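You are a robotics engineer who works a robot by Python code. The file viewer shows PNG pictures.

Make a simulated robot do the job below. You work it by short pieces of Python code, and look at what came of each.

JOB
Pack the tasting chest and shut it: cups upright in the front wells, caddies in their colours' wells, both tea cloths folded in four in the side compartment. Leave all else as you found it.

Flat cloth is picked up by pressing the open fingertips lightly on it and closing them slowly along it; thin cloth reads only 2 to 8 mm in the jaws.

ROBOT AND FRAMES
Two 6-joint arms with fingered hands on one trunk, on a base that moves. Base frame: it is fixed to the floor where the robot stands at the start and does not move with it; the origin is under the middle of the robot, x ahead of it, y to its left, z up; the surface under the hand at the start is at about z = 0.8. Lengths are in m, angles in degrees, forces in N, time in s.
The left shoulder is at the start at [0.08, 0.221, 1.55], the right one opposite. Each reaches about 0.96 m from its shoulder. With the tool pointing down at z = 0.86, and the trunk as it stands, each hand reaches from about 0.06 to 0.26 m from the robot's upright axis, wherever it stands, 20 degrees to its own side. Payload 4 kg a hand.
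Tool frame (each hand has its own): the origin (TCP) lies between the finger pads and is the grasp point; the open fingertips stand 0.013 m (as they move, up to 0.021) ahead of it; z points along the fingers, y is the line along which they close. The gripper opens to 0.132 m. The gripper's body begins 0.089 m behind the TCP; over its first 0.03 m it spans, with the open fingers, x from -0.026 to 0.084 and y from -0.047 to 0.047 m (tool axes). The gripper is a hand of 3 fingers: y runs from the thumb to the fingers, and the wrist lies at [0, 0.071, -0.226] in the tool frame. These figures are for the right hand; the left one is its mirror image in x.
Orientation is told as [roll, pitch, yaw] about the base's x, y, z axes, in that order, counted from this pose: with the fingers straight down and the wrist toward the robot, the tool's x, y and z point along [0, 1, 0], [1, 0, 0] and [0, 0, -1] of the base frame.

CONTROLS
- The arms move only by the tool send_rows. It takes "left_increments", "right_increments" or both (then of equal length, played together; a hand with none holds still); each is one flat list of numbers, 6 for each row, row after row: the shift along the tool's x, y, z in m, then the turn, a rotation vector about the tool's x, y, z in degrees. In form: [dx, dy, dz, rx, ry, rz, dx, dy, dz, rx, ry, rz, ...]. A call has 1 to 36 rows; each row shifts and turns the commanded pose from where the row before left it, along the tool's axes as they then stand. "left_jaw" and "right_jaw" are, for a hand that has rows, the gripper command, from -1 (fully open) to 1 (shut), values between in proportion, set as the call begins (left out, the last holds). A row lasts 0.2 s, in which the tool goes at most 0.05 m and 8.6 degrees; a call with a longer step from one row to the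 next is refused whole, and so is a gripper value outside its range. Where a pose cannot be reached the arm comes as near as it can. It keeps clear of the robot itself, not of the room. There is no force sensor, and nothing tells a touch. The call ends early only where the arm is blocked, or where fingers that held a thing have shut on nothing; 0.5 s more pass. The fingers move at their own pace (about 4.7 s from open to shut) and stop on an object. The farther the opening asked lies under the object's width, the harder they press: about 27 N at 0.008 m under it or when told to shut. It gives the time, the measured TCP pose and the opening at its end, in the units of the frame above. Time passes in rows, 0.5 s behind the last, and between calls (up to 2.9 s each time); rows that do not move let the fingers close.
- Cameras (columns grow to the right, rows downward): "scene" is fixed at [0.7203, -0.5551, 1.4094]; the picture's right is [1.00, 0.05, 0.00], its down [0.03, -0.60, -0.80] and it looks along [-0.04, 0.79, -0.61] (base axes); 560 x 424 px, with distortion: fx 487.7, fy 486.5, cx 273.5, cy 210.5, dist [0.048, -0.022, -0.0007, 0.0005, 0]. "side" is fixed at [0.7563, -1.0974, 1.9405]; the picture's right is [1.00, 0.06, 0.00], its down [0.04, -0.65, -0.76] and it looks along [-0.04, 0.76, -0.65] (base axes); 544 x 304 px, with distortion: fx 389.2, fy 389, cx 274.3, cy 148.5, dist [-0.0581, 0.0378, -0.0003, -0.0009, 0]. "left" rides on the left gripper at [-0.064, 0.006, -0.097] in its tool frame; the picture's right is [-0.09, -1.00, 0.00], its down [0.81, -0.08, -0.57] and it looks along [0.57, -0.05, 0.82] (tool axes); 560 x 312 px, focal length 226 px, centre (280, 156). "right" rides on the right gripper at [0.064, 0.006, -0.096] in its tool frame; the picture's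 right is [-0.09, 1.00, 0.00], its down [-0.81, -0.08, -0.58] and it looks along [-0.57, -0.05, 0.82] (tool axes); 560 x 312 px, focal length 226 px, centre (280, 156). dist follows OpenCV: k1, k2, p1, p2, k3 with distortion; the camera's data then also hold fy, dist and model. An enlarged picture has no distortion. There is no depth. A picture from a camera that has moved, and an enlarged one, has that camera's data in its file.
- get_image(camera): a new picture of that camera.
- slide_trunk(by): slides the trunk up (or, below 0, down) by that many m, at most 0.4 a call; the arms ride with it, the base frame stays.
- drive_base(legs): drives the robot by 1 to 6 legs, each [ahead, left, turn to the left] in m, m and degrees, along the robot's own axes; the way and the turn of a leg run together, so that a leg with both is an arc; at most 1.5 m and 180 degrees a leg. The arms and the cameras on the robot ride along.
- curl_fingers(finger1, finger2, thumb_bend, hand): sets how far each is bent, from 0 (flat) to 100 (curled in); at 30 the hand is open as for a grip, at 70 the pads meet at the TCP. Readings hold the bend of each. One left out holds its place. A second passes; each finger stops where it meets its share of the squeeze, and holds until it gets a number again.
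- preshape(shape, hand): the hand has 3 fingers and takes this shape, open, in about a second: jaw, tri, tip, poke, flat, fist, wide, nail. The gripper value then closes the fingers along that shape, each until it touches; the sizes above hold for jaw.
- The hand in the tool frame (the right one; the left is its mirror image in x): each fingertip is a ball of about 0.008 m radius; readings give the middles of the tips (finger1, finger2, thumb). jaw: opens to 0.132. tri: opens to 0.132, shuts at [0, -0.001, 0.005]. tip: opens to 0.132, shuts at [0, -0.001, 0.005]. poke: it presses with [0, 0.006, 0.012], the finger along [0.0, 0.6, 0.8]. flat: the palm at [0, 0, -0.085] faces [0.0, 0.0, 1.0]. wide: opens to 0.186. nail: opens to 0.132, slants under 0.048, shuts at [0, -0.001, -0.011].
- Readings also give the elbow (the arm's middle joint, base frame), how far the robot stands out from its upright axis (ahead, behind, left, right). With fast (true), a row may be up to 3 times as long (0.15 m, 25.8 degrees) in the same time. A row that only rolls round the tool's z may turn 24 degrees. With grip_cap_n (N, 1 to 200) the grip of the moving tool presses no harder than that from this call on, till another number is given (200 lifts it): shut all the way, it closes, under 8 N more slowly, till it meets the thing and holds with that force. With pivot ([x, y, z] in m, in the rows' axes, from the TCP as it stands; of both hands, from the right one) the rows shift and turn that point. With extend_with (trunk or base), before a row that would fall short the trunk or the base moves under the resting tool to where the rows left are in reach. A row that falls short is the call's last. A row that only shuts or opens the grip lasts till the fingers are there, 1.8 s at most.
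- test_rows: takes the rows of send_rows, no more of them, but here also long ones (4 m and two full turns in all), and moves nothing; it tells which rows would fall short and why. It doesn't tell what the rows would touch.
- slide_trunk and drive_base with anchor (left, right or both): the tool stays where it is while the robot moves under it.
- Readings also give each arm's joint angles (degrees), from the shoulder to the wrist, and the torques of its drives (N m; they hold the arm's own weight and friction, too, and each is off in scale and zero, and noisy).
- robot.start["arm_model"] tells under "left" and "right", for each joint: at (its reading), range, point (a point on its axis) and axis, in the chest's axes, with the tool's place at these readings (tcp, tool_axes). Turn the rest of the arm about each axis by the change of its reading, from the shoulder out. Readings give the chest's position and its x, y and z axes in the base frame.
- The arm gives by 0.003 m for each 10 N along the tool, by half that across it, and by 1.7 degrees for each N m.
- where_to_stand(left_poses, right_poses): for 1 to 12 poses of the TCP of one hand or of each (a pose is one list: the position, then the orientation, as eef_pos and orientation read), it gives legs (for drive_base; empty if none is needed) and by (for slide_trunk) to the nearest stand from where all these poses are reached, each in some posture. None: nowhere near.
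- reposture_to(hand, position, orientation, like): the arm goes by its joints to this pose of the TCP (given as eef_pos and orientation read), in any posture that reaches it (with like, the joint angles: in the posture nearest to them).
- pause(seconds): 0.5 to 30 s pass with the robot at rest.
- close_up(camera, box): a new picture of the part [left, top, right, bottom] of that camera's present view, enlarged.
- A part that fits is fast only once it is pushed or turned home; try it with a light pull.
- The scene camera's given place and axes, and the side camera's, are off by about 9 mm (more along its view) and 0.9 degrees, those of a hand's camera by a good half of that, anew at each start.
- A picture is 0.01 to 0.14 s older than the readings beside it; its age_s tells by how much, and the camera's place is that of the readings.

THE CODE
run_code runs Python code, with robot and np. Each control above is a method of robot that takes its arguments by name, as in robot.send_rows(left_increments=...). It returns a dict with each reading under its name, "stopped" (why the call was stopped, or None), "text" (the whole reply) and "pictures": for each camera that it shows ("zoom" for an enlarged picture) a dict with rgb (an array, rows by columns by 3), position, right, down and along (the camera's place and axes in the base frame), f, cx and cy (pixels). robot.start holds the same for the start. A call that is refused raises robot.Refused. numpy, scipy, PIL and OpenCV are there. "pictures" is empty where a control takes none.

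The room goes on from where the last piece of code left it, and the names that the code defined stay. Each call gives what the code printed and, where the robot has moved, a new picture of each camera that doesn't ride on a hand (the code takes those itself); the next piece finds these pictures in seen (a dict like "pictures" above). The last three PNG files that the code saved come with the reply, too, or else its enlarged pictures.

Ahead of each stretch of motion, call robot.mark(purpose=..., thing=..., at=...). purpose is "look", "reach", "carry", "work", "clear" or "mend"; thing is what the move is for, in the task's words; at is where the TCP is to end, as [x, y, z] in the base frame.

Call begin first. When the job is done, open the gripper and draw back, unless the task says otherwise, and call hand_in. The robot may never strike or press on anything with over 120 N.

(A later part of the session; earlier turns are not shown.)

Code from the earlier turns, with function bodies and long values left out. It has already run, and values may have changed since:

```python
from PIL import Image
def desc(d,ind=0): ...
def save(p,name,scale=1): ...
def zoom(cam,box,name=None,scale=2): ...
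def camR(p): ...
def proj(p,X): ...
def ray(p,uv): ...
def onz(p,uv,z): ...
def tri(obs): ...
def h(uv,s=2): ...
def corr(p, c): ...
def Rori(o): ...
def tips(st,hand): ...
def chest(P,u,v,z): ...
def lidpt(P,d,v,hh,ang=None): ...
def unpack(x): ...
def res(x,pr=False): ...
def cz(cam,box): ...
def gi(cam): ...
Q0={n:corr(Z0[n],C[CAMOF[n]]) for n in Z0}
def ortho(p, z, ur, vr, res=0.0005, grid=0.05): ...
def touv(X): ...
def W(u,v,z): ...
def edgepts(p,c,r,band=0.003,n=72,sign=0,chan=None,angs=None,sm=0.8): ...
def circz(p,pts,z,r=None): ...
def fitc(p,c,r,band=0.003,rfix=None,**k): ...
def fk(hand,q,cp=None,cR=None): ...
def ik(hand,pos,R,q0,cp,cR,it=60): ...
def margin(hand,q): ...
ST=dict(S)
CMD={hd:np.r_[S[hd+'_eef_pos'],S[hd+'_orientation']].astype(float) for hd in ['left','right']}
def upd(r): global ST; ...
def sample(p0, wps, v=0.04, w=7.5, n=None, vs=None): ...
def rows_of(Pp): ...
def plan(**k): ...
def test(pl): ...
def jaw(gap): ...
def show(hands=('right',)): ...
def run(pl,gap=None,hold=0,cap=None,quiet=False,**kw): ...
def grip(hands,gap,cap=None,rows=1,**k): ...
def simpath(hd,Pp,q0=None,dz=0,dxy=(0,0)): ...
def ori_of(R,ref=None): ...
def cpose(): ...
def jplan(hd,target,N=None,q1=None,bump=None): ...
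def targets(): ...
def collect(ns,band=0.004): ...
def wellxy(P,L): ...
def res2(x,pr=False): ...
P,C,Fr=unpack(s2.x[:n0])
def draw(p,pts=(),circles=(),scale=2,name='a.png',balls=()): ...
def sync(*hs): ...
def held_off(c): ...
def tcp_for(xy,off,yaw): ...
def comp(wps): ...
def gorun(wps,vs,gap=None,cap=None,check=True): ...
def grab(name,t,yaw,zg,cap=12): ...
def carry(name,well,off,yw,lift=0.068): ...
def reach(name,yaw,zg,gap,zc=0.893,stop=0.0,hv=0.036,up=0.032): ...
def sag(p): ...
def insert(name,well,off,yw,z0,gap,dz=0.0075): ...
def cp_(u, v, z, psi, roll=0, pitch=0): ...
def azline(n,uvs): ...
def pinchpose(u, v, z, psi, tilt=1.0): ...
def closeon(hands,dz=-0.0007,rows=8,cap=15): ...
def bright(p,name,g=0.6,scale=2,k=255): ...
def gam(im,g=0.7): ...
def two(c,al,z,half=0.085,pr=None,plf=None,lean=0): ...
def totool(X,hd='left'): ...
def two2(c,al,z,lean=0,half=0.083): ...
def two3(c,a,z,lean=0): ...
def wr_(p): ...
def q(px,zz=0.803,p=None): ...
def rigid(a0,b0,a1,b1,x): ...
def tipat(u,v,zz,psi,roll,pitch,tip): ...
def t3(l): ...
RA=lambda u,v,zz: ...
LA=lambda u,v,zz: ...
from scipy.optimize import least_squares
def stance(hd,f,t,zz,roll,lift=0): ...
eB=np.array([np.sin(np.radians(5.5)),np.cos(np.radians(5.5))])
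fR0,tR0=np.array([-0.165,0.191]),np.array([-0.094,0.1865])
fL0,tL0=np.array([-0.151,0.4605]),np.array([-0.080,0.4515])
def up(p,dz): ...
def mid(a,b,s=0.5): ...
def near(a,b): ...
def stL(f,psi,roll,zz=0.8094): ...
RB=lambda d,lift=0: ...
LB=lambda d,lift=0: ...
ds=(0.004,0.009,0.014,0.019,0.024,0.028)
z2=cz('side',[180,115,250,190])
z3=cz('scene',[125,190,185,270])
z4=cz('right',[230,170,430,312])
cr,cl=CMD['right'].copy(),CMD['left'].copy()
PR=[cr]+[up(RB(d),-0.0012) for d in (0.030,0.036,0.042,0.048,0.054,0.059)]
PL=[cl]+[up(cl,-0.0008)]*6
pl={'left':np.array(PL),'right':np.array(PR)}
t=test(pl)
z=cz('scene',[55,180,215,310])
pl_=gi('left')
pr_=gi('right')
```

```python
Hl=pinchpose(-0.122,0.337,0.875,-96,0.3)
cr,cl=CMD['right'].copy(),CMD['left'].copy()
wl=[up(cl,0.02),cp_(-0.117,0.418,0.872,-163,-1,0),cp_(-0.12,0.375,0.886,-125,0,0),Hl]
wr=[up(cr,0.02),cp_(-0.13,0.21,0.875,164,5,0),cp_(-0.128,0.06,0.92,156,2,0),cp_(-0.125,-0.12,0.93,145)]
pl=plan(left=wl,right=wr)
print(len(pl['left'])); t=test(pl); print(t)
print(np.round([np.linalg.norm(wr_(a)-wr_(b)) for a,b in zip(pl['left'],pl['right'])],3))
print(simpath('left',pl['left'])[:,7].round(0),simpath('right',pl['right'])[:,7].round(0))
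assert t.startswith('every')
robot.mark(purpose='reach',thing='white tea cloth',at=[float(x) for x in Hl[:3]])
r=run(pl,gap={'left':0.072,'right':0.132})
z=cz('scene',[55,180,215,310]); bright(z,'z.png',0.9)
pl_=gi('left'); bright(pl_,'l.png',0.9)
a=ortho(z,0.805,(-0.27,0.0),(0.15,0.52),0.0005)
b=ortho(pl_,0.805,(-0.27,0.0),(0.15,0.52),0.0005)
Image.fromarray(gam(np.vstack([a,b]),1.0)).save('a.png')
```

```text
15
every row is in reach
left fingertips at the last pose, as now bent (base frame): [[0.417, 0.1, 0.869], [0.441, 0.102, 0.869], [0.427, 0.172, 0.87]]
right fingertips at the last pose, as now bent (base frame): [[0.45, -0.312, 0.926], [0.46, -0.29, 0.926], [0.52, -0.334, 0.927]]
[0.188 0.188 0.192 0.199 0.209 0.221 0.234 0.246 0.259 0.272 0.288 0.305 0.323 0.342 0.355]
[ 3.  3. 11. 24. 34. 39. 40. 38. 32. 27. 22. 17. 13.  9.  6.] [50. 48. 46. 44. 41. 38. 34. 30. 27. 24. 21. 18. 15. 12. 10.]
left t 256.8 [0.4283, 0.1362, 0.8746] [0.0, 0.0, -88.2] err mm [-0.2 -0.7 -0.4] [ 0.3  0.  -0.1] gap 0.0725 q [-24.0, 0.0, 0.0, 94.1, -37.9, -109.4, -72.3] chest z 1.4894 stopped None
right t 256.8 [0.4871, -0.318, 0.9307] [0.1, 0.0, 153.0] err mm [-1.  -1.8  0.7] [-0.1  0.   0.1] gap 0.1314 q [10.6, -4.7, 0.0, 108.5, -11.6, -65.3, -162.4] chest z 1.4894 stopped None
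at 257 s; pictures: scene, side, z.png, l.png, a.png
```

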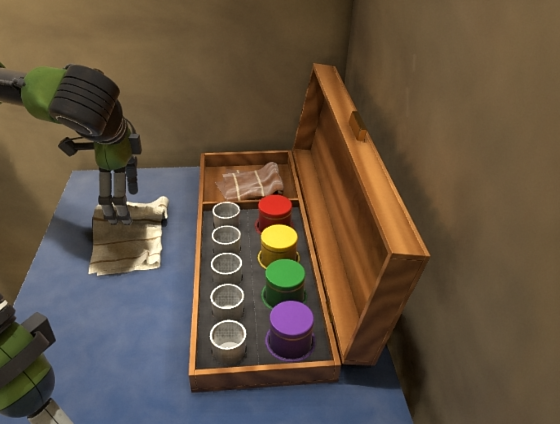

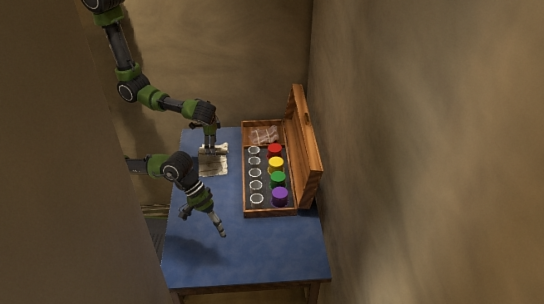

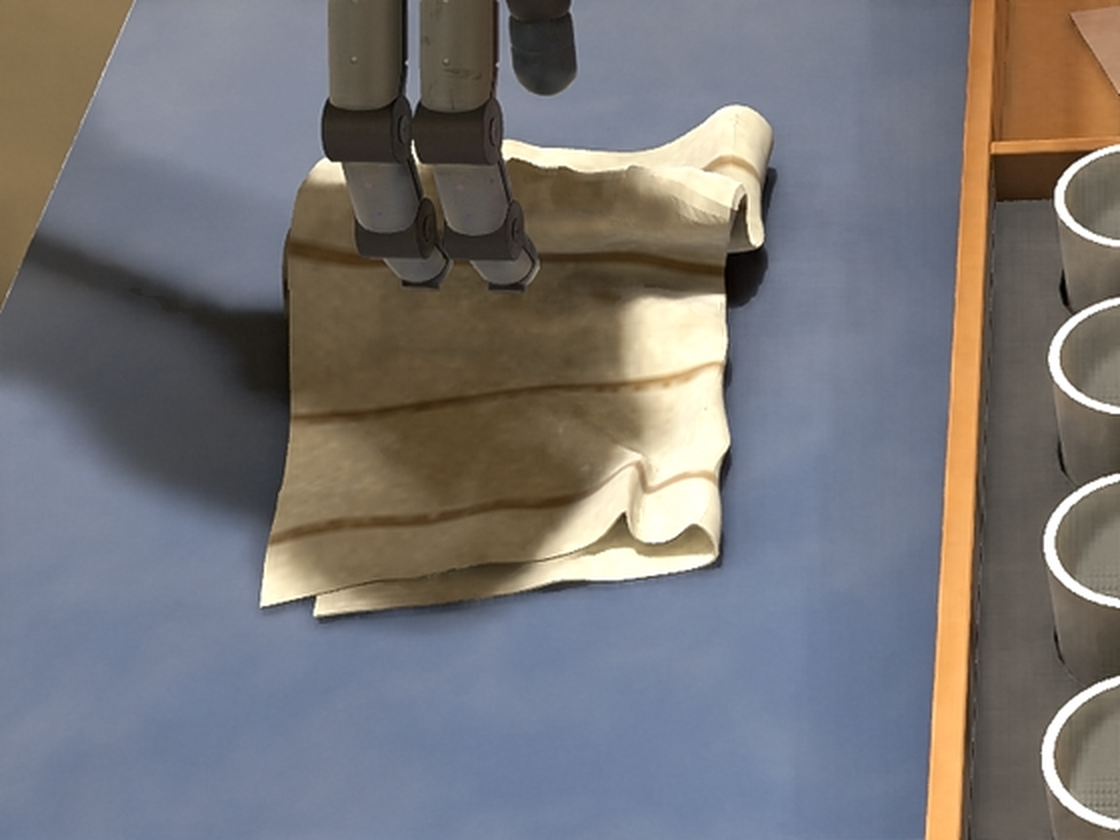

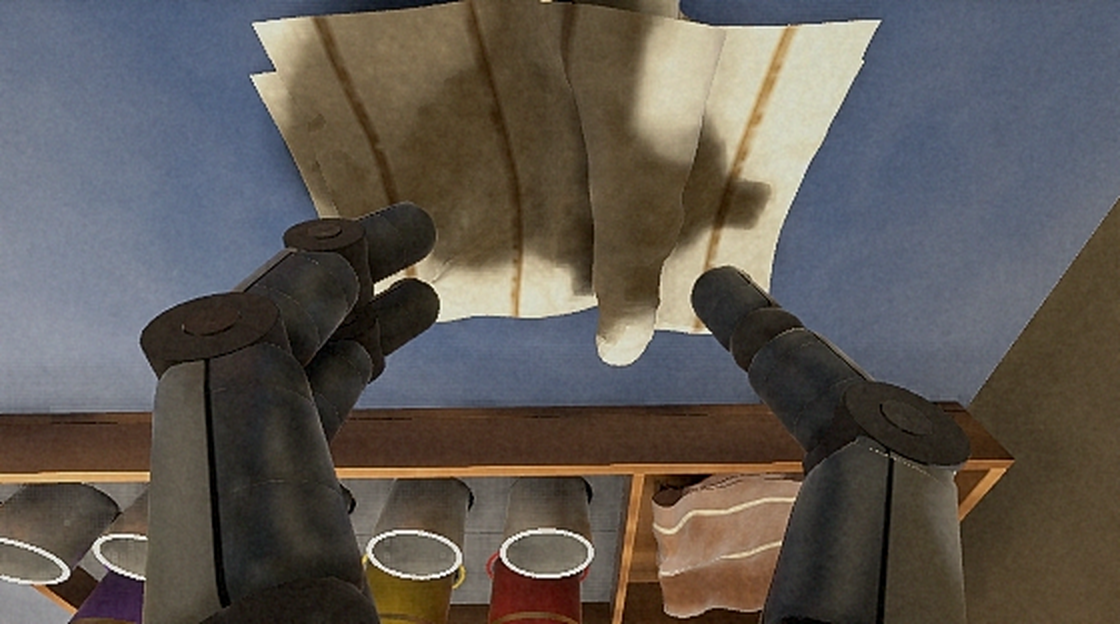

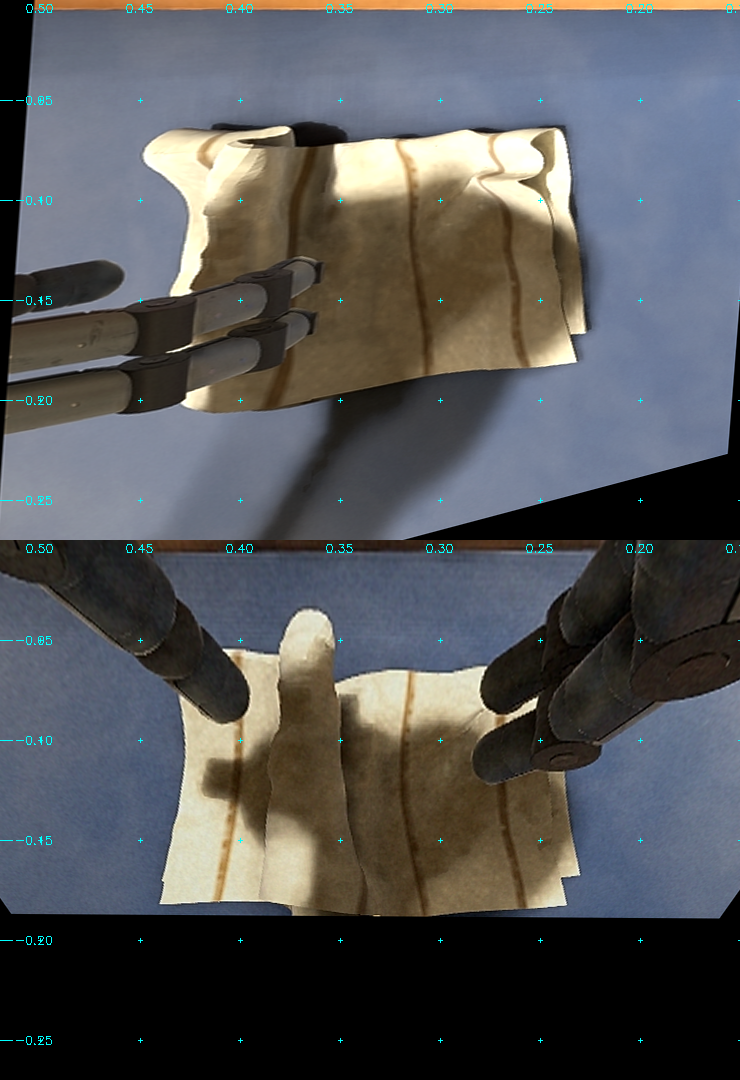

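```python
G2=pinchpose(-0.119,0.3415,0.8125,-92,0.6)
robot.mark(purpose='reach',thing='white tea cloth',at=[float(x) for x in G2[:3]])
P_=np.array([CMD['left'],pinchpose(-0.121,0.341,0.862,-95,0.4),pinchpose(-0.120,0.344,0.846,-93.5,0.5),pinchpose(-0.119,0.3445,0.833,-92.5,0.6),pinchpose(-0.119,0.343,0.823,-92,0.6),pinchpose(-0.119,0.3415,0.8165,-92,0.6),G2])
t=test({'left':P_}); assert t.startswith('every'),t
r=run({'left':P_},gap=0.054)
pl_=gi('left'); bright(pl_,'l0.png',0.8)
z=cz('scene',[55,180,215,310]); bright(z,'z.png',0.8)
```

```text
left t 258.5 [0.4304, 0.1412, 0.8148] [0.3, -0.3, -84.3] err mm [-0.5 -0.5  2.3] [ 0.3 -0.3 -0.2] gap 0.0539 q [-22.7, 1.7, 0.0, 82.2, -35.2, -102.4, -63.5] chest z 1.4895 stopped None
at 258 s; pictures: scene, side, l0.png, z.png
```

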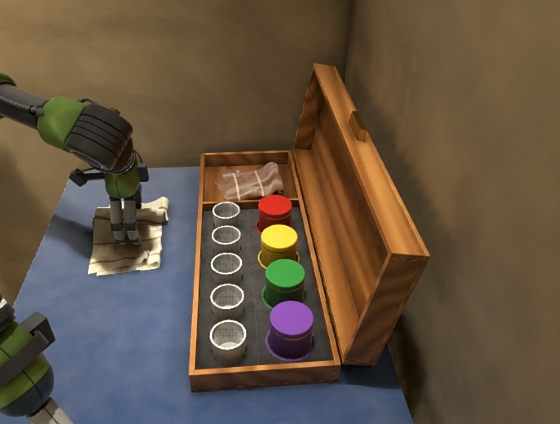

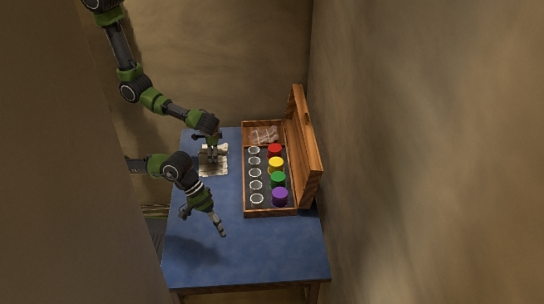

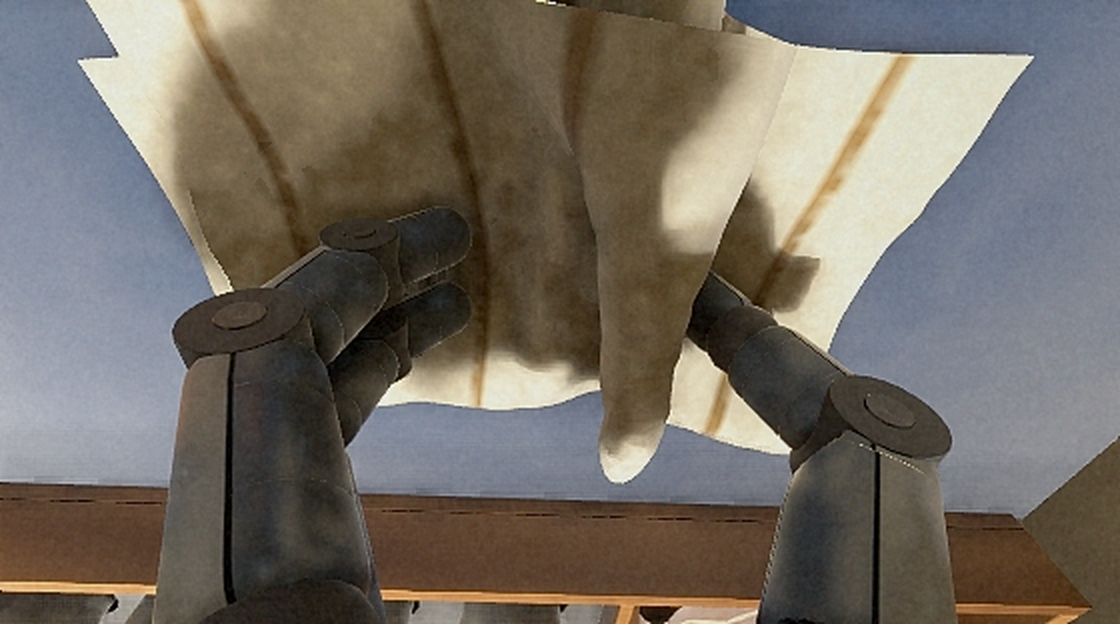

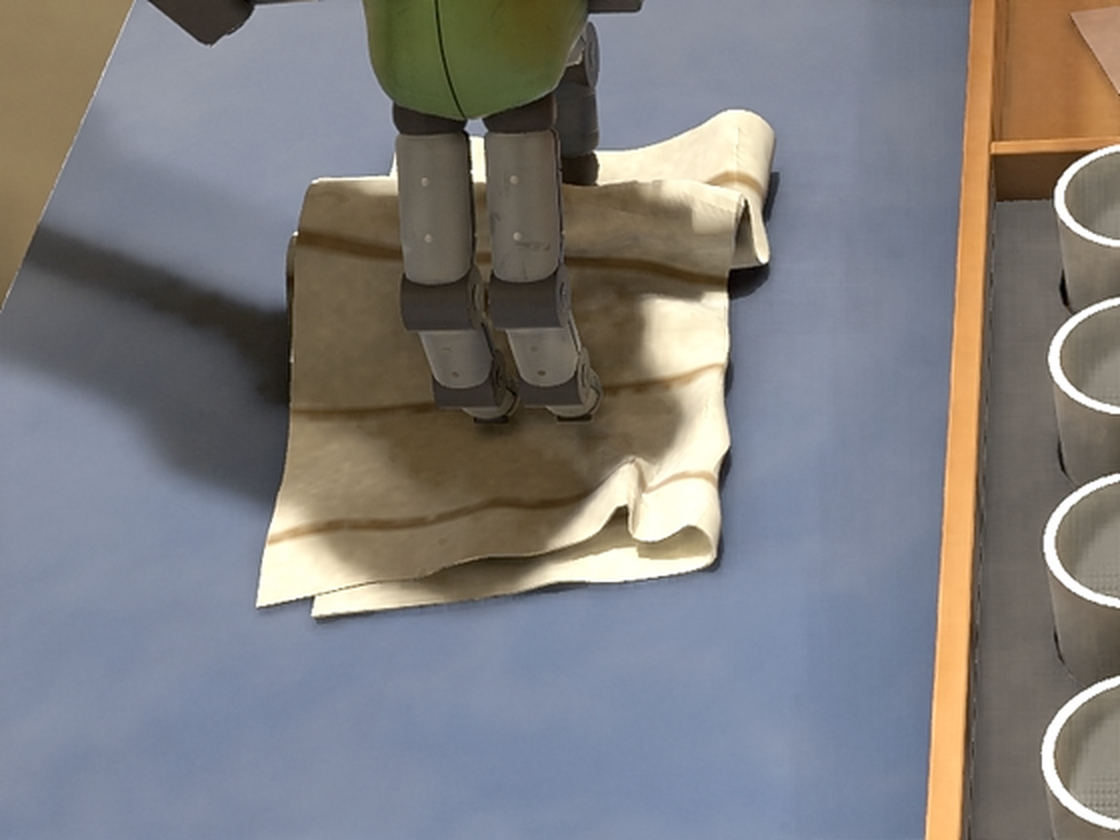

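```python
robot.mark(purpose='work',thing='white tea cloth',at=[float(x) for x in G2[:3]])
r=closeon(['left'],dz=0.0,rows=9,cap=20)
print(ST['left_fingertips'],ST['left_bend'])
pl_=gi('left'); bright(pl_,'l0.png',0.8)
z=cz('scene',[55,160,215,290]); bright(z,'z.png',0.8)
z2=cz('side',[180,115,250,190]); bright(z2,'z2.png',0.8)
```

```text
left t 263.2 [0.4303, 0.1415, 0.8129] [0.3, -0.3, -84.3] err mm [-0.6 -0.2  0.4] [ 0.3 -0.3 -0.2] gap 0.0077 q [-22.7, 1.6, 0.0, 81.9, -35.2, -102.1, -63.4] chest z 1.4894 stopped None
[[-0.012, -0.0049, 0.0024], [0.0123, -0.0049, 0.0028], [-0.0001, -0.018, 0.0007]] [75.0, 75.0, 62.0]
at 263 s; pictures: scene, side, l0.png, z.png, z2.png
```

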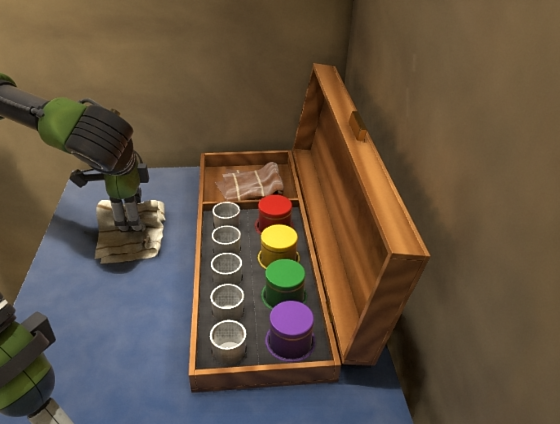

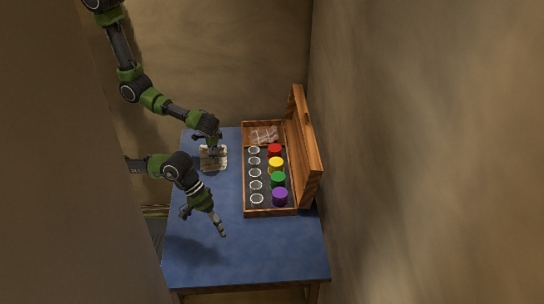

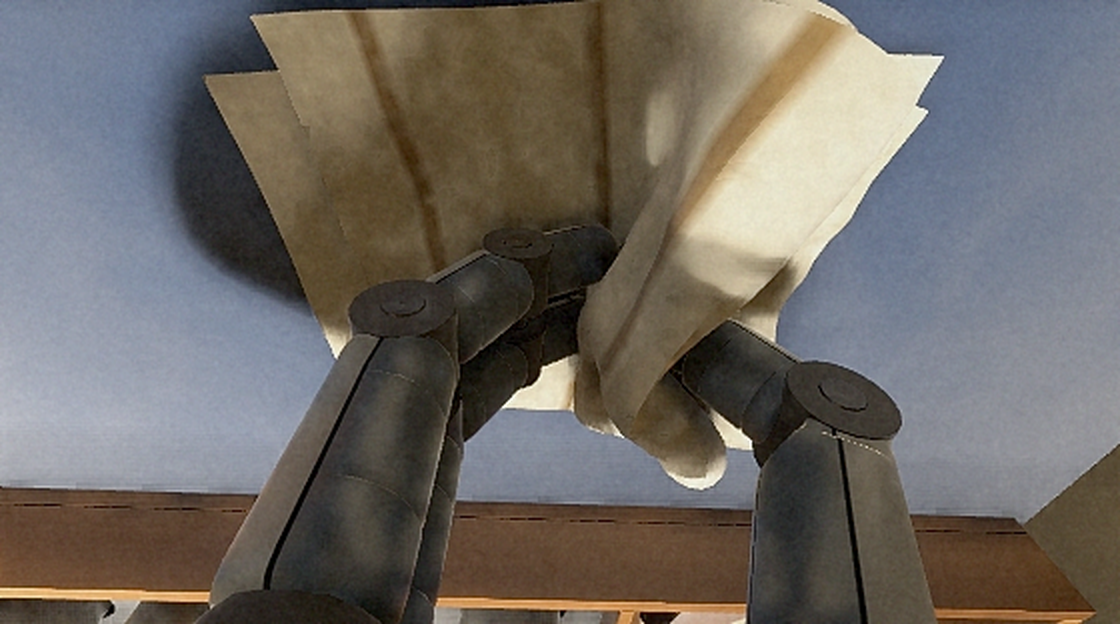

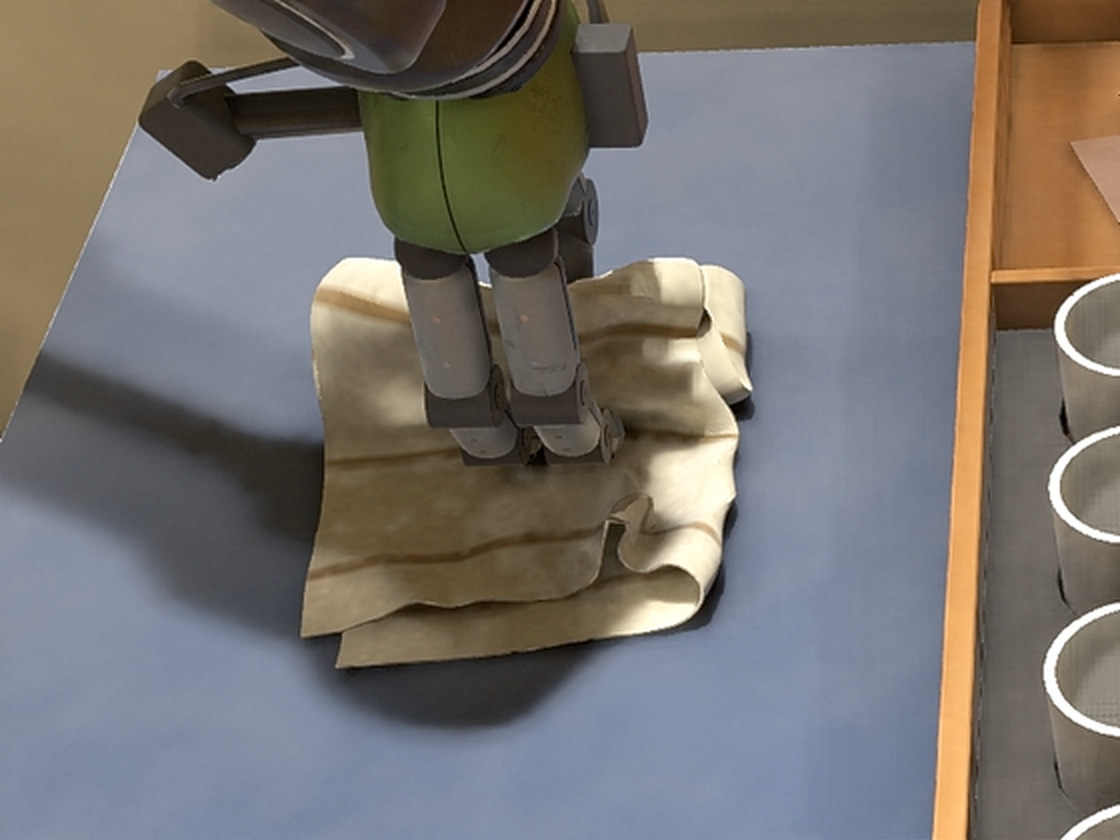

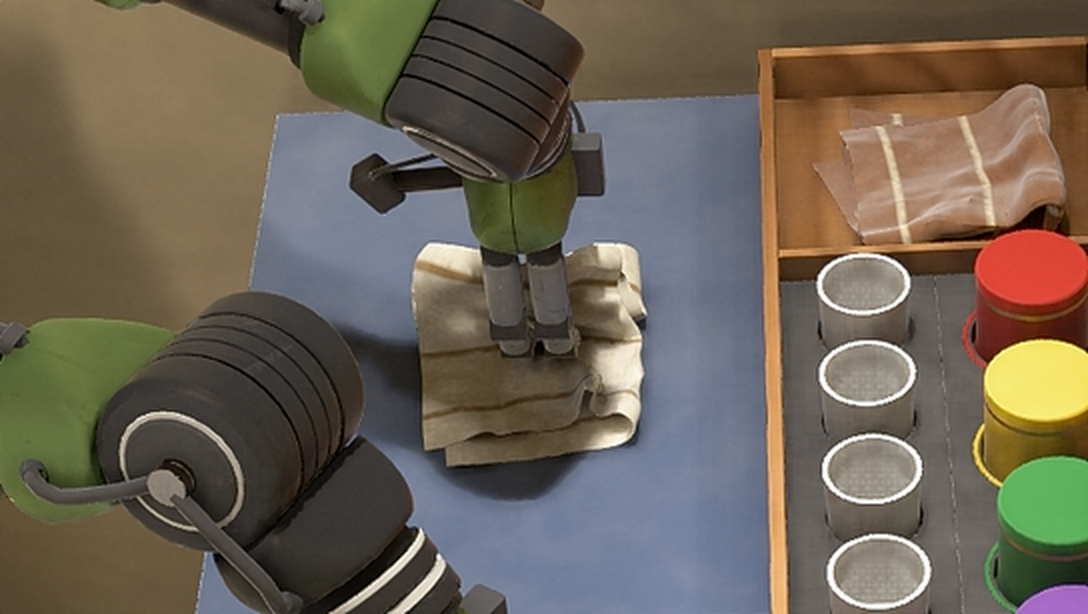

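```python
wl=[cp_(-0.119,0.342,0.835,-92),cp_(-0.118,0.343,0.87,-96),cp_(-0.116,0.35,0.905,-108),cp_(-0.11,0.37,0.93,-130)]
pl=plan(left=wl,vs=[0.01,0.014,0.018,0.022])
print(len(pl['left']),simpath('left',pl['left'])[:,7].round(0)); t=test(pl); assert t.startswith('every'),t
robot.mark(purpose='carry',thing='white tea cloth',at=[float(x) for x in wl[-1][:3]])
r=run(pl)
print(ST['left_fingertips'],ST['left_bend'])
pl_=gi('left'); bright(pl_,'l0.png',0.8)
z=cz('scene',[45,110,205,250]); bright(z,'z.png',0.8)
z2=cz('side',[175,95,255,175]); bright(z2,'z2.png',0.8)
```

```text
12 [13. 12. 11.  9.  8.  8.  7.  9. 12. 15. 20. 23.]
left t 266.0 [0.436, 0.171, 0.9301] [0.0, 0.3, -122.0] err mm [ 0.1 -0.2  0.1] [ 0.3 -0.2  0.1] gap 0.0071 q [-19.3, -6.8, 0.0, 110.4, -39.2, -92.2, -108.4] chest z 1.4894 stopped None
[[-0.012, -0.0049, 0.0024], [0.012, -0.005, 0.0034], [-0.0001, -0.018, 0.0007]] [75.0, 75.0, 62.0]
at 266 s; pictures: scene, side, l0.png, z.png, z2.png
```

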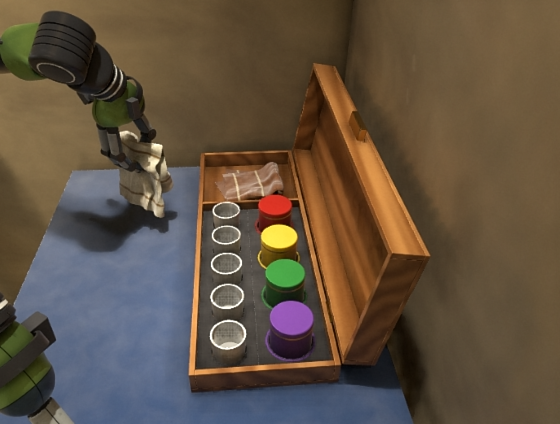

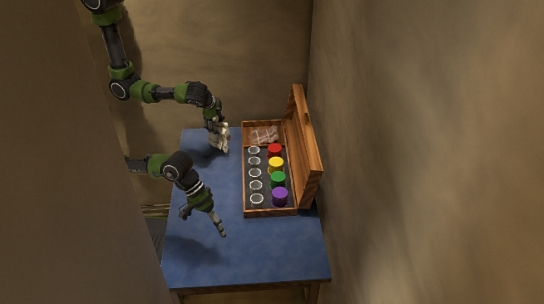

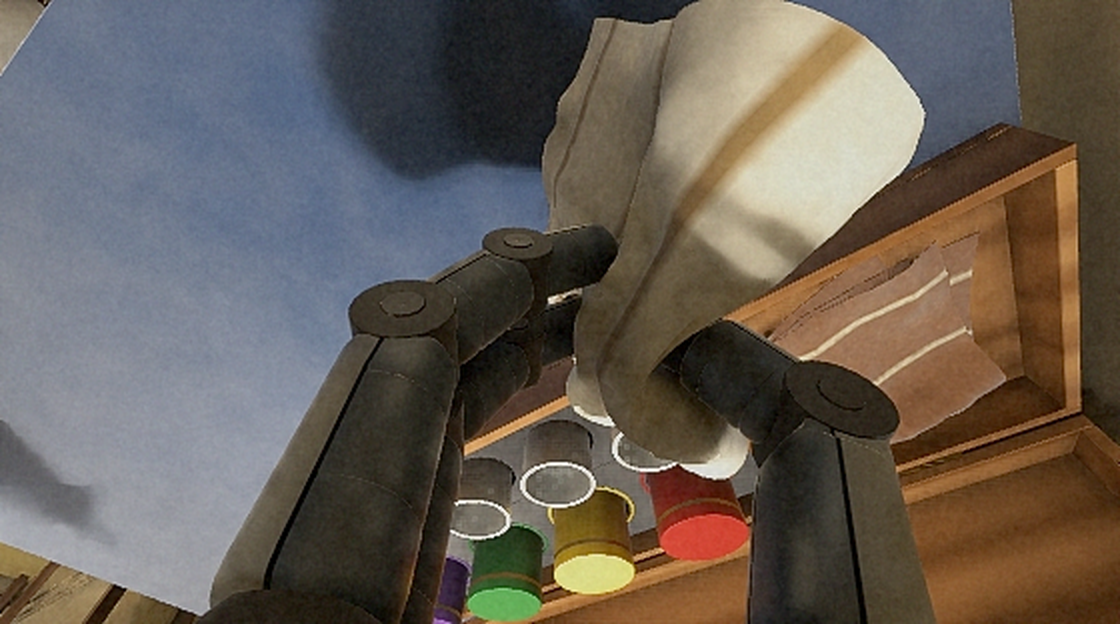

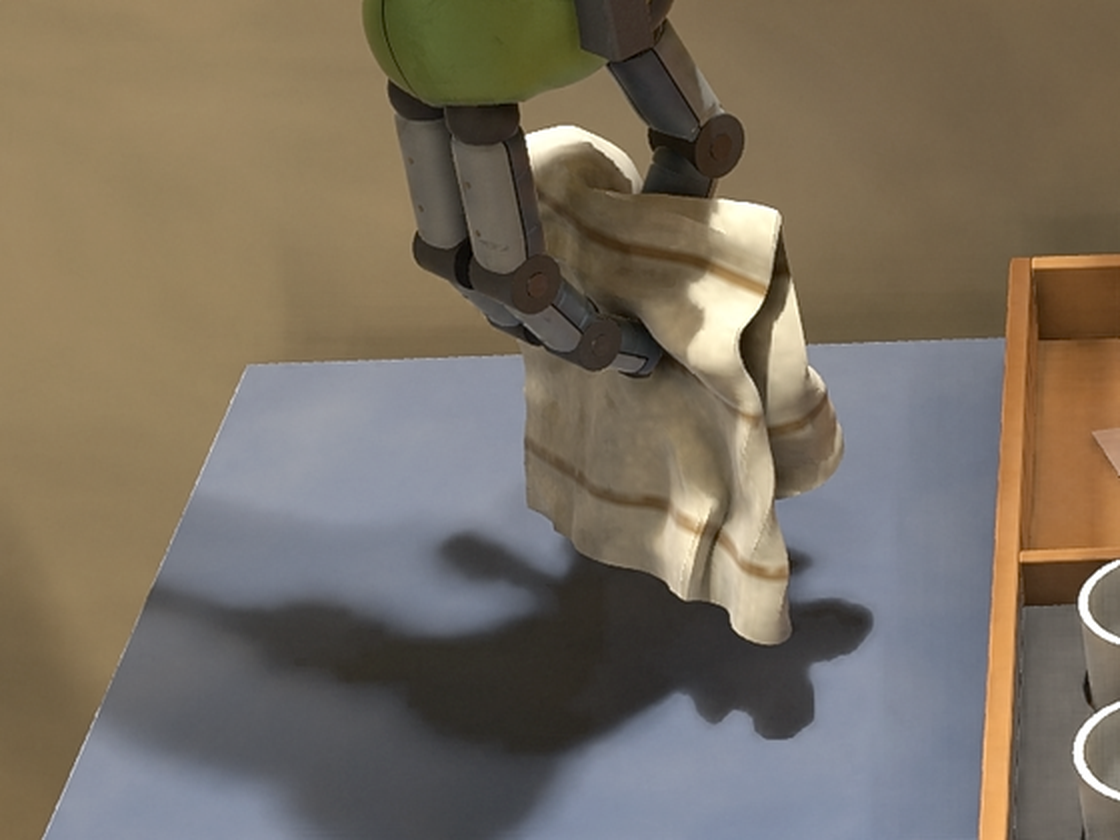

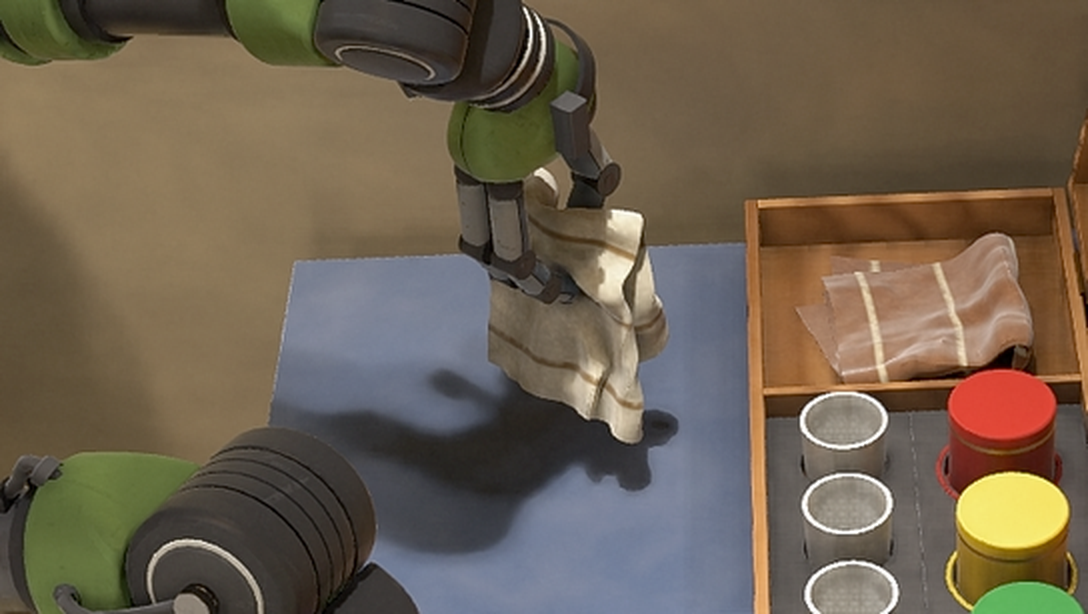

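```python
vC=0.461
def wpath(psi):
    return [cp_(-0.095,0.42,0.925,-155,0,12),cp_(-0.062,0.452,0.903,psi+2,0,25),cp_(-0.03,0.456,0.886,psi,0,29),cp_(-0.003,0.458,0.875,psi,0,30),cp_(0.025,0.46,0.863,psi,0,30),cp_(0.05,vC,0.853,psi,0,30)]
for psi in (-166,-169,-172):
    pl=plan(left=wpath(psi),vs=[0.025,0.022,0.016,0.013,0.012,0.011]); s=simpath('left',pl['left']); print(psi,len(s),s[:,6].round(0),s[:,8].max().round(1))
    print(simpath('left',[cp_(0.088,vC,0.838,psi,0,28),cp_(0.146,vC,0.856,psi,0,11)],q0=s[-1,:7]).round(0))
```

```text
-166 18 [-109. -115. -125. -135. -144. -152. -160. -163. -164. -165. -165. -165. -164. -164. -164. -164. -163. -163.] 0.1
[[   6.   53.    0.    4.  -13.  -46. -158.    2.    7.]
 [  -1.   88.    0.    2. -131. -115.   81.    0. 1160.]]
-169 18 [-109. -115. -124. -134. -144. -153. -162. -166. -167. -168. -168. -168. -167. -167. -167. -167. -167. -166.] 0.1
[[   6.   46.    0.   18.   -9.  -53. -164.    8.    6.]
 [   6.   38.    0.   37.  -11.  -47. -162.   10.    0.]]
-172 18 [-109. -115. -125. -135. -144. -154. -164. -168. -170. -171. -171. -171. -171. -171. -170. -170. -170. -170.] 0.1
[[   6.   46.    0.   17.   -7.  -52. -168.    4.    5.]
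 [   6.   38.    0.   37.   -8.  -47. -167.    5.    0.]]
at 266 s; pictures: none, as the robot has not moved
```

```python
t1=cz('scene',[335,95,390,155]); bright(t1,'t1.png',0.7)
t2=cz('side',[290,100,325,140]); bright(t2,'t2.png',0.7)
print({k:(np.round(v,4) if np.isscalar(v) else v) for k,v in P.items()}); print(list(Q0))
bright(Q0['La'],'t3.png',0.7)
```

```text
{'x0': np.float64(0.5955), 'y0': np.float64(-0.1803), 'yaw': np.float64(0.1373), 'zt': np.float64(0.8011), 'D': np.float64(0.1995), 'W': np.float64(0.56), 'H': np.float64(0.0373), 't': np.float64(0.008), 'vd0': np.float64(0.3714), 'vd1': np.float64(0.3764), 'ang': np.float64(1.7389), 'LH': np.float64(0.0452), 'gap': np.float64(0.003)}
['a', 'b', 'c', 'R1', 'R2', 'S1', 'L', 'R', 'L1', 'A2', 'C2', 'side', 'scene', 'R3', 'R4', 'W1', 'W2', 'R5', 'S2', 'S3', 'S4', 'R6', 'R7', 'A3', 'A4', 'S5', 'S6', 'Ra', 'Rb', 'Sc', 'Sw', 'Sb', 'Sl', 'Dl', 'La', 'Rc', 'Lb', 'Rd', 'Re', 'Rf', 'Lc', 'Sw2', 'tab', 'Sb2']
at 266 s; pictures: t1.png, t2.png, t3.png
```

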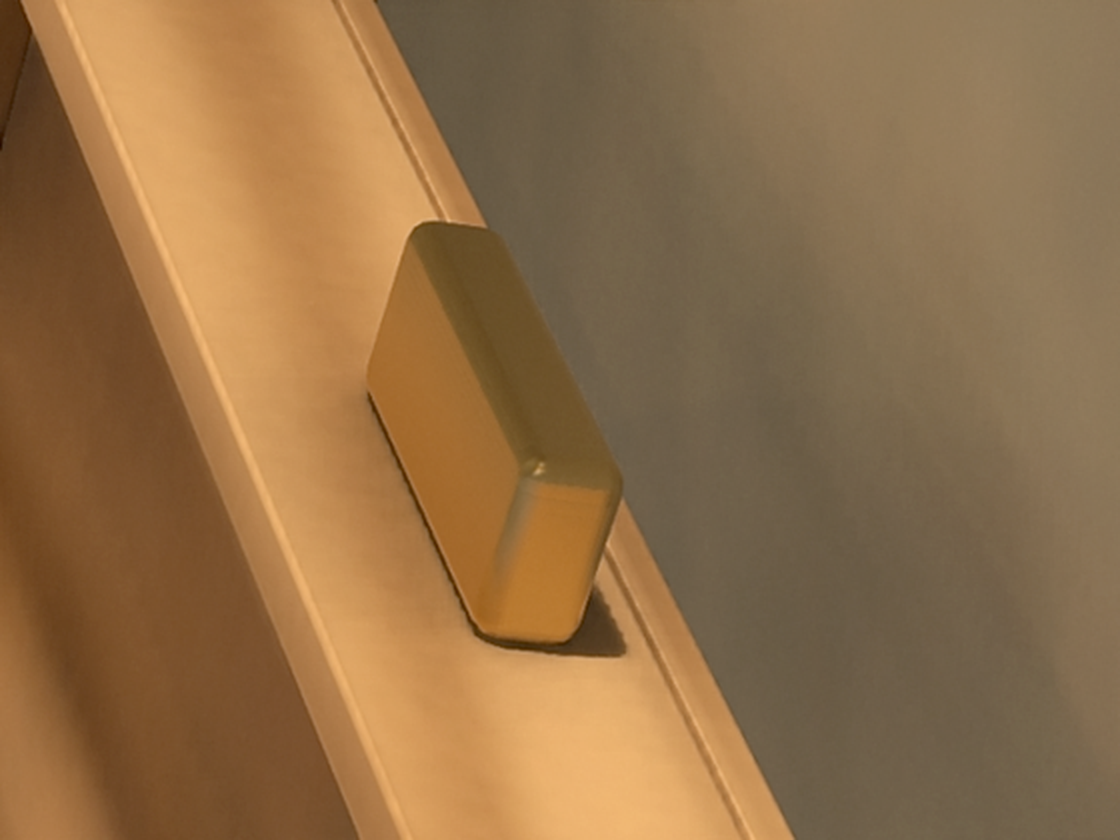

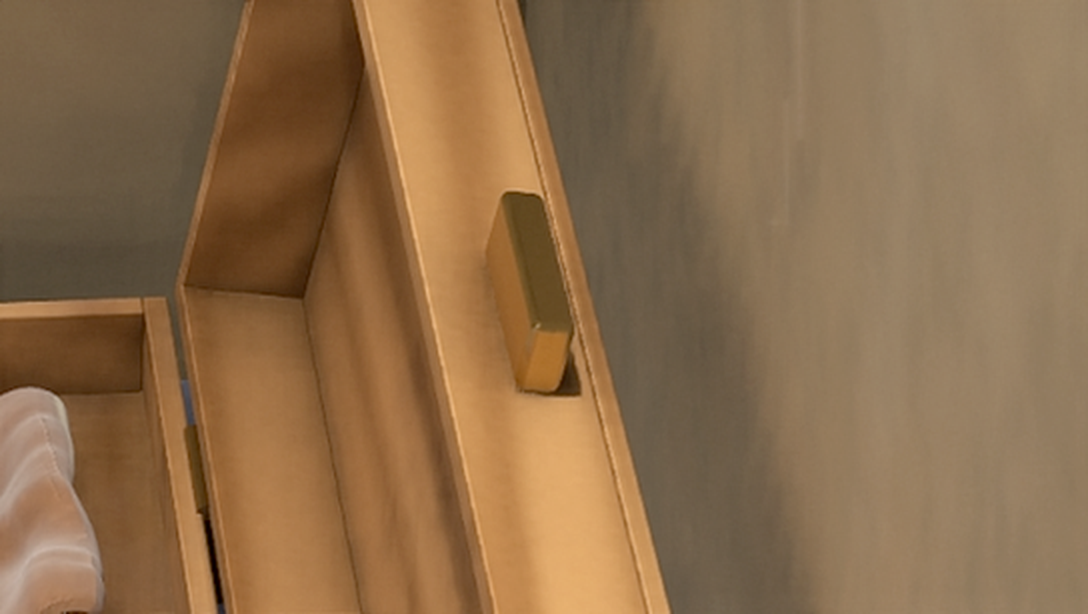

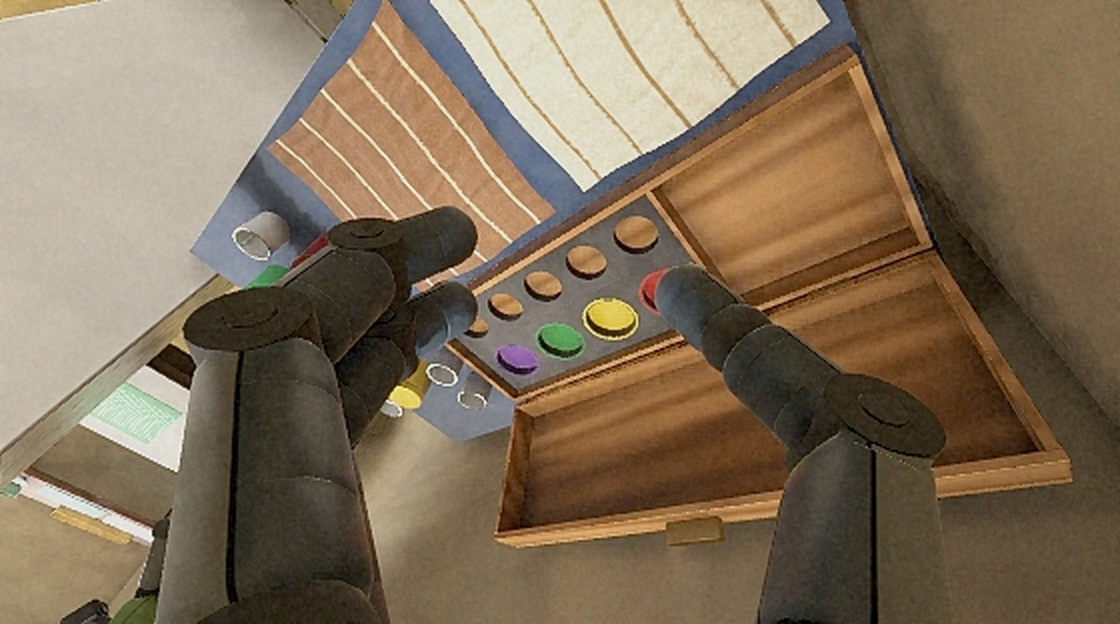

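```python
La=Q0['La']
# tab box in lid coordinates: d0 (base) .. d1 (tip), v0..v1, h0..h1
obs=[(t1,(470,640),('d0','v0','h0')),(t1,(578,644),('d0','v0','h1')),(t1,(522,468),('d1','v0','h0')),(t1,(626,476),('d1','v0','h1')),(t1,(366,392),('d0','v1','h0')),(t1,(412,220),('d1','v1','h0')),(t1,(493,226),('d1','v1','h1')),
     (t2,(518,391),('d0','v0','h0')),(t2,(559,394),('d0','v0','h1')),(t2,(533,327),('d1','v0','h0')),(t2,(573,331),('d1','v0','h1')),(t2,(501,191),('d1','v1','h0')),(t2,(540,192),('d1','v1','h1')),
     (La,(666,524),('d0','v0','h0')),(La,(721,516),('d0','v1','h0')),(La,(667,546),('d1','v0','h0')),(La,(724,541),('d1','v1','h0'))]
names=['d0','d1','v0','v1','h0','h1']
def rs(x):
    B=dict(zip(names,x)); o=[]
    for p,px,k in obs:
        X=np.array(lidpt(P,B[k[0]],B[k[1]],B[k[2]])).ravel(); e=(proj(p,X)[0]-h(np.array(px,float)))/p['f']*np.linalg.norm(X-p['position'])*1000; o+=list(e)
    return o
s=least_squares(rs,[0.2,0.22,0.25,0.31,0.02,0.03]); TAB=dict(zip(names,s.x)); print({k:round(v,4) for k,v in TAB.items()},np.round(s.fun,1))
for dz in (0,-0.06,-0.1,-0.14,-0.18):
    s1=simpath('left',[CMD['left']]+wpath(-169)+[cp_(0.088,vC,0.838,-169,0,28),cp_(0.146,vC,0.856,-169,0,11)],dz=dz)
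    print(dz,s1[:,3].round(0),s1[:,7].round(0),s1[:,8].max().round(1))
```

```text
{'d0': np.float64(0.2013), 'd1': np.float64(0.222), 'v0': np.float64(0.2501), 'v1': np.float64(0.3101), 'h0': np.float64(0.019), 'h1': np.float64(0.0292)} [ 1.2 -0.2 -0.8  0.5  1.5 -0.2  0.1  0.2 -0.3 -1.8  0.1 -0.9  0.7 -0.3 -0.1 -0.2 -0.7 -0.1  0.7 -0.5  0.5 -0.6  0.5 -1.3  0.3 -0.6 -0.3 -1.2 -1.1  0.1 -0.2
 -1.6 -1.2 -2. ]
0 [109. 107.  91.  78.  67.  56.  43.  18.  37.] [23. 26.  7.  4.  4.  5.  6.  8. 10.] 5.8
-0.06 [118. 115.  99.  87.  78.  69.  59.  44.  54.] [15. 23.  5.  3.  3.  3.  4.  5.  7.] 0.1
-0.1 [122. 120. 104.  92.  84.  75.  67.  54.  62.] [10. 16.  4.  2.  2.  3.  3.  4.  6.] 0.1
-0.14 [127. 124. 108.  97.  89.  81.  73.  61.  68.] [ 4. 10.  3.  1.  1.  2.  2.  3.  5.] 0.2
-0.18 [130. 127. 112. 101.  93.  85.  78.  67.  73.] [0. 3. 2. 1. 1. 1. 1. 2. 4.] 6.5
at 266 s; pictures: none, as the robot has not moved
```

```python
def tabuz(a,d=0.213,hh=0.0241):
    a=np.radians(a); return 0.2025-d*np.cos(a)+hh*np.sin(a),0.8384+d*np.sin(a)+hh*np.cos(a)
def lidpose(a,psi,pitch,d=0.213,hh=0.0241,v=0.28):
    u,zz=tabuz(a,d,hh); p=cp_(u,v,zz,psi,0,pitch); p[:3]-=Rori(p[3:])@np.array([0,0,0.0045]); return p
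A=np.linspace(99.6,0,11)
np.set_printoptions(linewidth=200,suppress=True)
for dz in (-0.06,-0.12):
  for psi,p0,p1,q0 in ((-180,-8,-68,[0,50,0,30,-20,-60,-150]),(-170,-8,-68,[0,50,0,30,-20,-60,-150]),(0,-25,-68,[0,50,0,30,0,-100,0])):
    Pp=[lidpose(a,psi,p0+(p1-p0)*(1-a/99.6)) for a in A]
    s=simpath('left',[Pp[0]]*3+Pp,q0=q0,dz=dz)[3:]
    print(dz,psi); print(s.round(0)[:,[0,1,3,4,5,6,7,8]].T)
print(robot.start['arm_model']['left'])
```

```text
-0.06 -180
[[  -9.  -11.  -13.  -15.  -18.  -21.  -24.  -27.  -30.  -33.  -34.]
 [  49.   38.   29.   20.   12.    4.   -3.   -9.  -11.  -12.   -9.]
 [  56.   75.   88.   98.  105.  109.  109.  106.   99.   89.   75.]
 [ -15.  -17.  -20.  -25.  -32.  -42.  -58.  -80. -102. -120. -131.]
 [ -59.  -62.  -61.  -57.  -51.  -44.  -38.  -36.  -39.  -47.  -58.]
 [-161. -161. -159. -156. -151. -141. -125. -103.  -79.  -60.  -46.]
 [  11.   11.   13.   16.   21.   31.   38.   41.   48.   44.   33.]
 [   0.    0.    0.    0.    0.    0.    0.    0.    0.    0.    0.]]
-0.06 -170
[[ -10.  -12.  -14.  -16.  -19.  -22.  -26.  -29.  -32.  -34.  -36.]
 [  50.   39.   30.   21.   13.    5.   -2.   -7.  -10.  -10.   -7.]
 [  54.   73.   87.   97.  104.  108.  108.  105.   98.   88.   74.]
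 [ -22.  -24.  -28.  -33.  -39.  -49.  -64.  -81.  -99. -114. -125.]
 [ -61.  -64.  -64.  -61.  -56.  -50.  -45.  -44.  -47.  -54.  -64.]
 [-149. -149. -147. -144. -138. -128. -113.  -94.  -74.  -57.  -43.]
 [  23.   23.   25.   28.   34.   39.   39.   42.   49.   50.   39.]
 [   0.    0.    0.    0.    0.    0.    0.    0.    0.    0.    0.]]
-0.06 0
[[  -7.   -9.  -10.  -12.  -14.  -16.  -18.  -21.  -24.  -26.  -28.]
 [  68.   53.   42.   34.   26.   18.   10.    3.   -3.   -7.   -9.]
 [  22.   53.   72.   85.   96.  103.  108.  110.  109.  105.   99.]
 [   4.    3.    2.    1.   -1.   -3.   -5.   -7.  -10.  -13.  -17.]
 [-104. -115. -115. -115. -115. -115. -108.  -99.  -89.  -78.  -67.]
 [  16.   18.   19.   20.   21.   23.   24.   27.   30.   34.   39.]
 [  11.    0.    0.    0.    0.    0.    7.   16.   26.   37.   48.]
 [   7.    4.   35.   41.   28.    0.    0.    0.    0.    0.    0.]]
-0.12 -180
[[  -9.  -11.  -13.  -15.  -18.  -21.  -24.  -27.  -30.  -33.  -34.]
 [  51.   42.   33.   24.   16.    7.   -1.   -8.  -12.  -14.  -13.]
 [  61.   79.   93.  103.  111.  115.  117.  115.  110.  101.   90.]
 [ -14.  -16.  -19.  -23.  -28.  -36.  -48.  -67.  -90. -110. -126.]
 [ -67.  -69.  -68.  -65.  -60.  -52.  -44.  -39.  -38.  -43.  -52.]
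 [-163. -163. -162. -160. -156. -149. -137. -119.  -95.  -73.  -56.]
 [   9.    9.   10.   12.   16.   23.   30.   32.   37.   46.   38.]
 [   0.    0.    0.    0.    0.    0.    0.    0.    0.    0.    0.]]
-0.12 -170
[[ -10.  -12.  -14.  -16.  -19.  -22.  -26.  -29.  -32.  -34.  -36.]
 [  52.   42.   34.   25.   17.    8.    0.   -6.  -11.  -12.  -11.]
 [  59.   78.   91.  102.  110.  114.  116.  114.  109.  100.   89.]
 [ -21.  -23.  -26.  -30.  -36.  -44.  -56.  -72.  -90. -107. -120.]
 [ -68.  -71.  -71.  -68.  -63.  -57.  -50.  -46.  -46.  -50.  -58.]
 [-152. -152. -151. -149. -144. -137. -125. -108.  -88.  -69.  -53.]
 [  20.   20.   21.   23.   28.   33.   31.   33.   38.   47.   44.]
 [   0.    0.    0.    0.    0.    0.    0.    0.    0.    0.    0.]]
-0.12 0
[[  -7.   -9.  -10.  -12.  -14.  -16.  -18.  -21.  -24.  -26.  -28.]
 [  73.   56.   46.   38.   30.   22.   14.    7.   -0.   -6.   -9.]
 [  22.   57.   76.   90.  100.  108.  113.  116.  116.  114.  109.]
 [   4.    4.    3.    1.   -1.   -3.   -5.   -8.  -10.  -13.  -16.]
 [-109. -115. -115. -115. -115. -115. -115. -109.  -99.  -88.  -77.]
 [  16.   18.   19.   20.   21.   22.   23.   25.   28.   32.   36.]
 [   6.    0.    0.    0.    0.    0.    0.    6.   16.   27.   38.]
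 [   0.   56.   89.   99.   89.   61.   18.    0.    0.    0.    0.]]
{'at': [-0.01, 36.74, 0.0, 64.24, 0.02, -112.14, -0.01], 'range': [[-107.0, 107.0], [-66.0, 124.0], [0.0, 0.0], [2.0, 147.0], [-164.0, 164.0], [-115.0, 115.0], [-172.0, 172.0]], 'point': [[0.0734, 0.2202, 0.1041], [0.0739, 0.2203, 0.0005], [0.1415, 0.2203, -0.0894], [0.3297, 0.2203, -0.2762], [0.4444, 0.2203, -0.2922], [0.6726, 0.2202, -0.247], [0.6593, 0.2202, -0.3157]], 'axis': [[-0.004, -0.0004, 1.0], [-0.0002, -1.0, -0.0004], [0.0, 0.0, 0.0], [-0.0002, -1.0, -0.0004], [-0.9809, 0.0003, -0.1944], [-0.0003, -1.0, 0.0], [0.1897, -0.0001, 0.9818]], 'slides': [False, False, False, False, False, False, False], 'tcp': [0.7204, 0.2202, -0.4786], 'tool_axes': [[0.0004, 1.0, 0.0], [0.8741, -0.0003, 0.4858], [0.4858, -0.0002, -0.8741]]}
at 266 s; pictures: none, as the robot has not moved
```

```python
psi=-168
w1=[cp_(-0.095,0.42,0.925,-155,0,12),cp_(-0.062,0.452,0.903,psi+2,0,25),cp_(-0.03,0.456,0.886,psi,0,29),cp_(-0.003,0.458,0.875,psi,0,30),cp_(0.025,0.46,0.864,psi,0,29)]
w2=[cp_(0.05,vC,0.854,psi,0,28),cp_(0.07,vC,0.845,psi,0,26),cp_(0.088,vC,0.839,psi,0,23)]
pl=plan(left=w1+w2,vs=[0.025,0.022,0.016,0.014,0.012,0.011,0.01,0.008]); print(test(pl)); print(simpath('left',pl['left'])[:,[3,7,8]].round(0).T)
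pl=plan(left=w1,vs=[0.025,0.022,0.016,0.014,0.012]); t=test(pl); assert t.startswith('every'),t
robot.mark(purpose='carry',thing='white tea cloth',at=[float(x) for x in w2[-1][:3]])
r=run(pl)
pl_=gi('left'); bright(pl_,'l0.png',0.8)
z=cz('scene',[170,110,310,220]); bright(z,'z.png',0.8)
z2=cz('side',[225,95,295,155]); bright(z2,'z2.png',0.8)
```

```text
every row is in reach
left fingertips at the last pose, as now bent (base frame): [[0.619, 0.301, 0.836], [0.626, 0.278, 0.833], [0.634, 0.294, 0.831]]
[[109. 110. 110. 109. 108. 103.  94.  88.  82.  76.  72.  67.  63.  60.  56.  52.  48.  44.  40.  37.  35.  34.]
 [ 23.  26.  29.  31.  27.  18.  10.   7.   6.   5.   5.   6.   6.   6.   6.   6.   7.   7.   8.   8.   9.   9.]
 [  0.   0.   0.   0.   0.   0.   0.   0.   0.   0.   0.   0.   0.   0.   0.   0.   0.   0.   0.   0.   0.   0.]]
left t 269.6 [0.5565, 0.2789, 0.8635] [-6.8, -28.6, -158.5] err mm [-0.8  0.1 -0.5] [ 0.1  0.3 -0.1] gap 0.0068 q [5.4, 24.6, 0.0, 60.2, -8.5, -75.1, -166.3] chest z 1.4893 stopped None
at 270 s; pictures: scene, side, l0.png, z.png, z2.png
```

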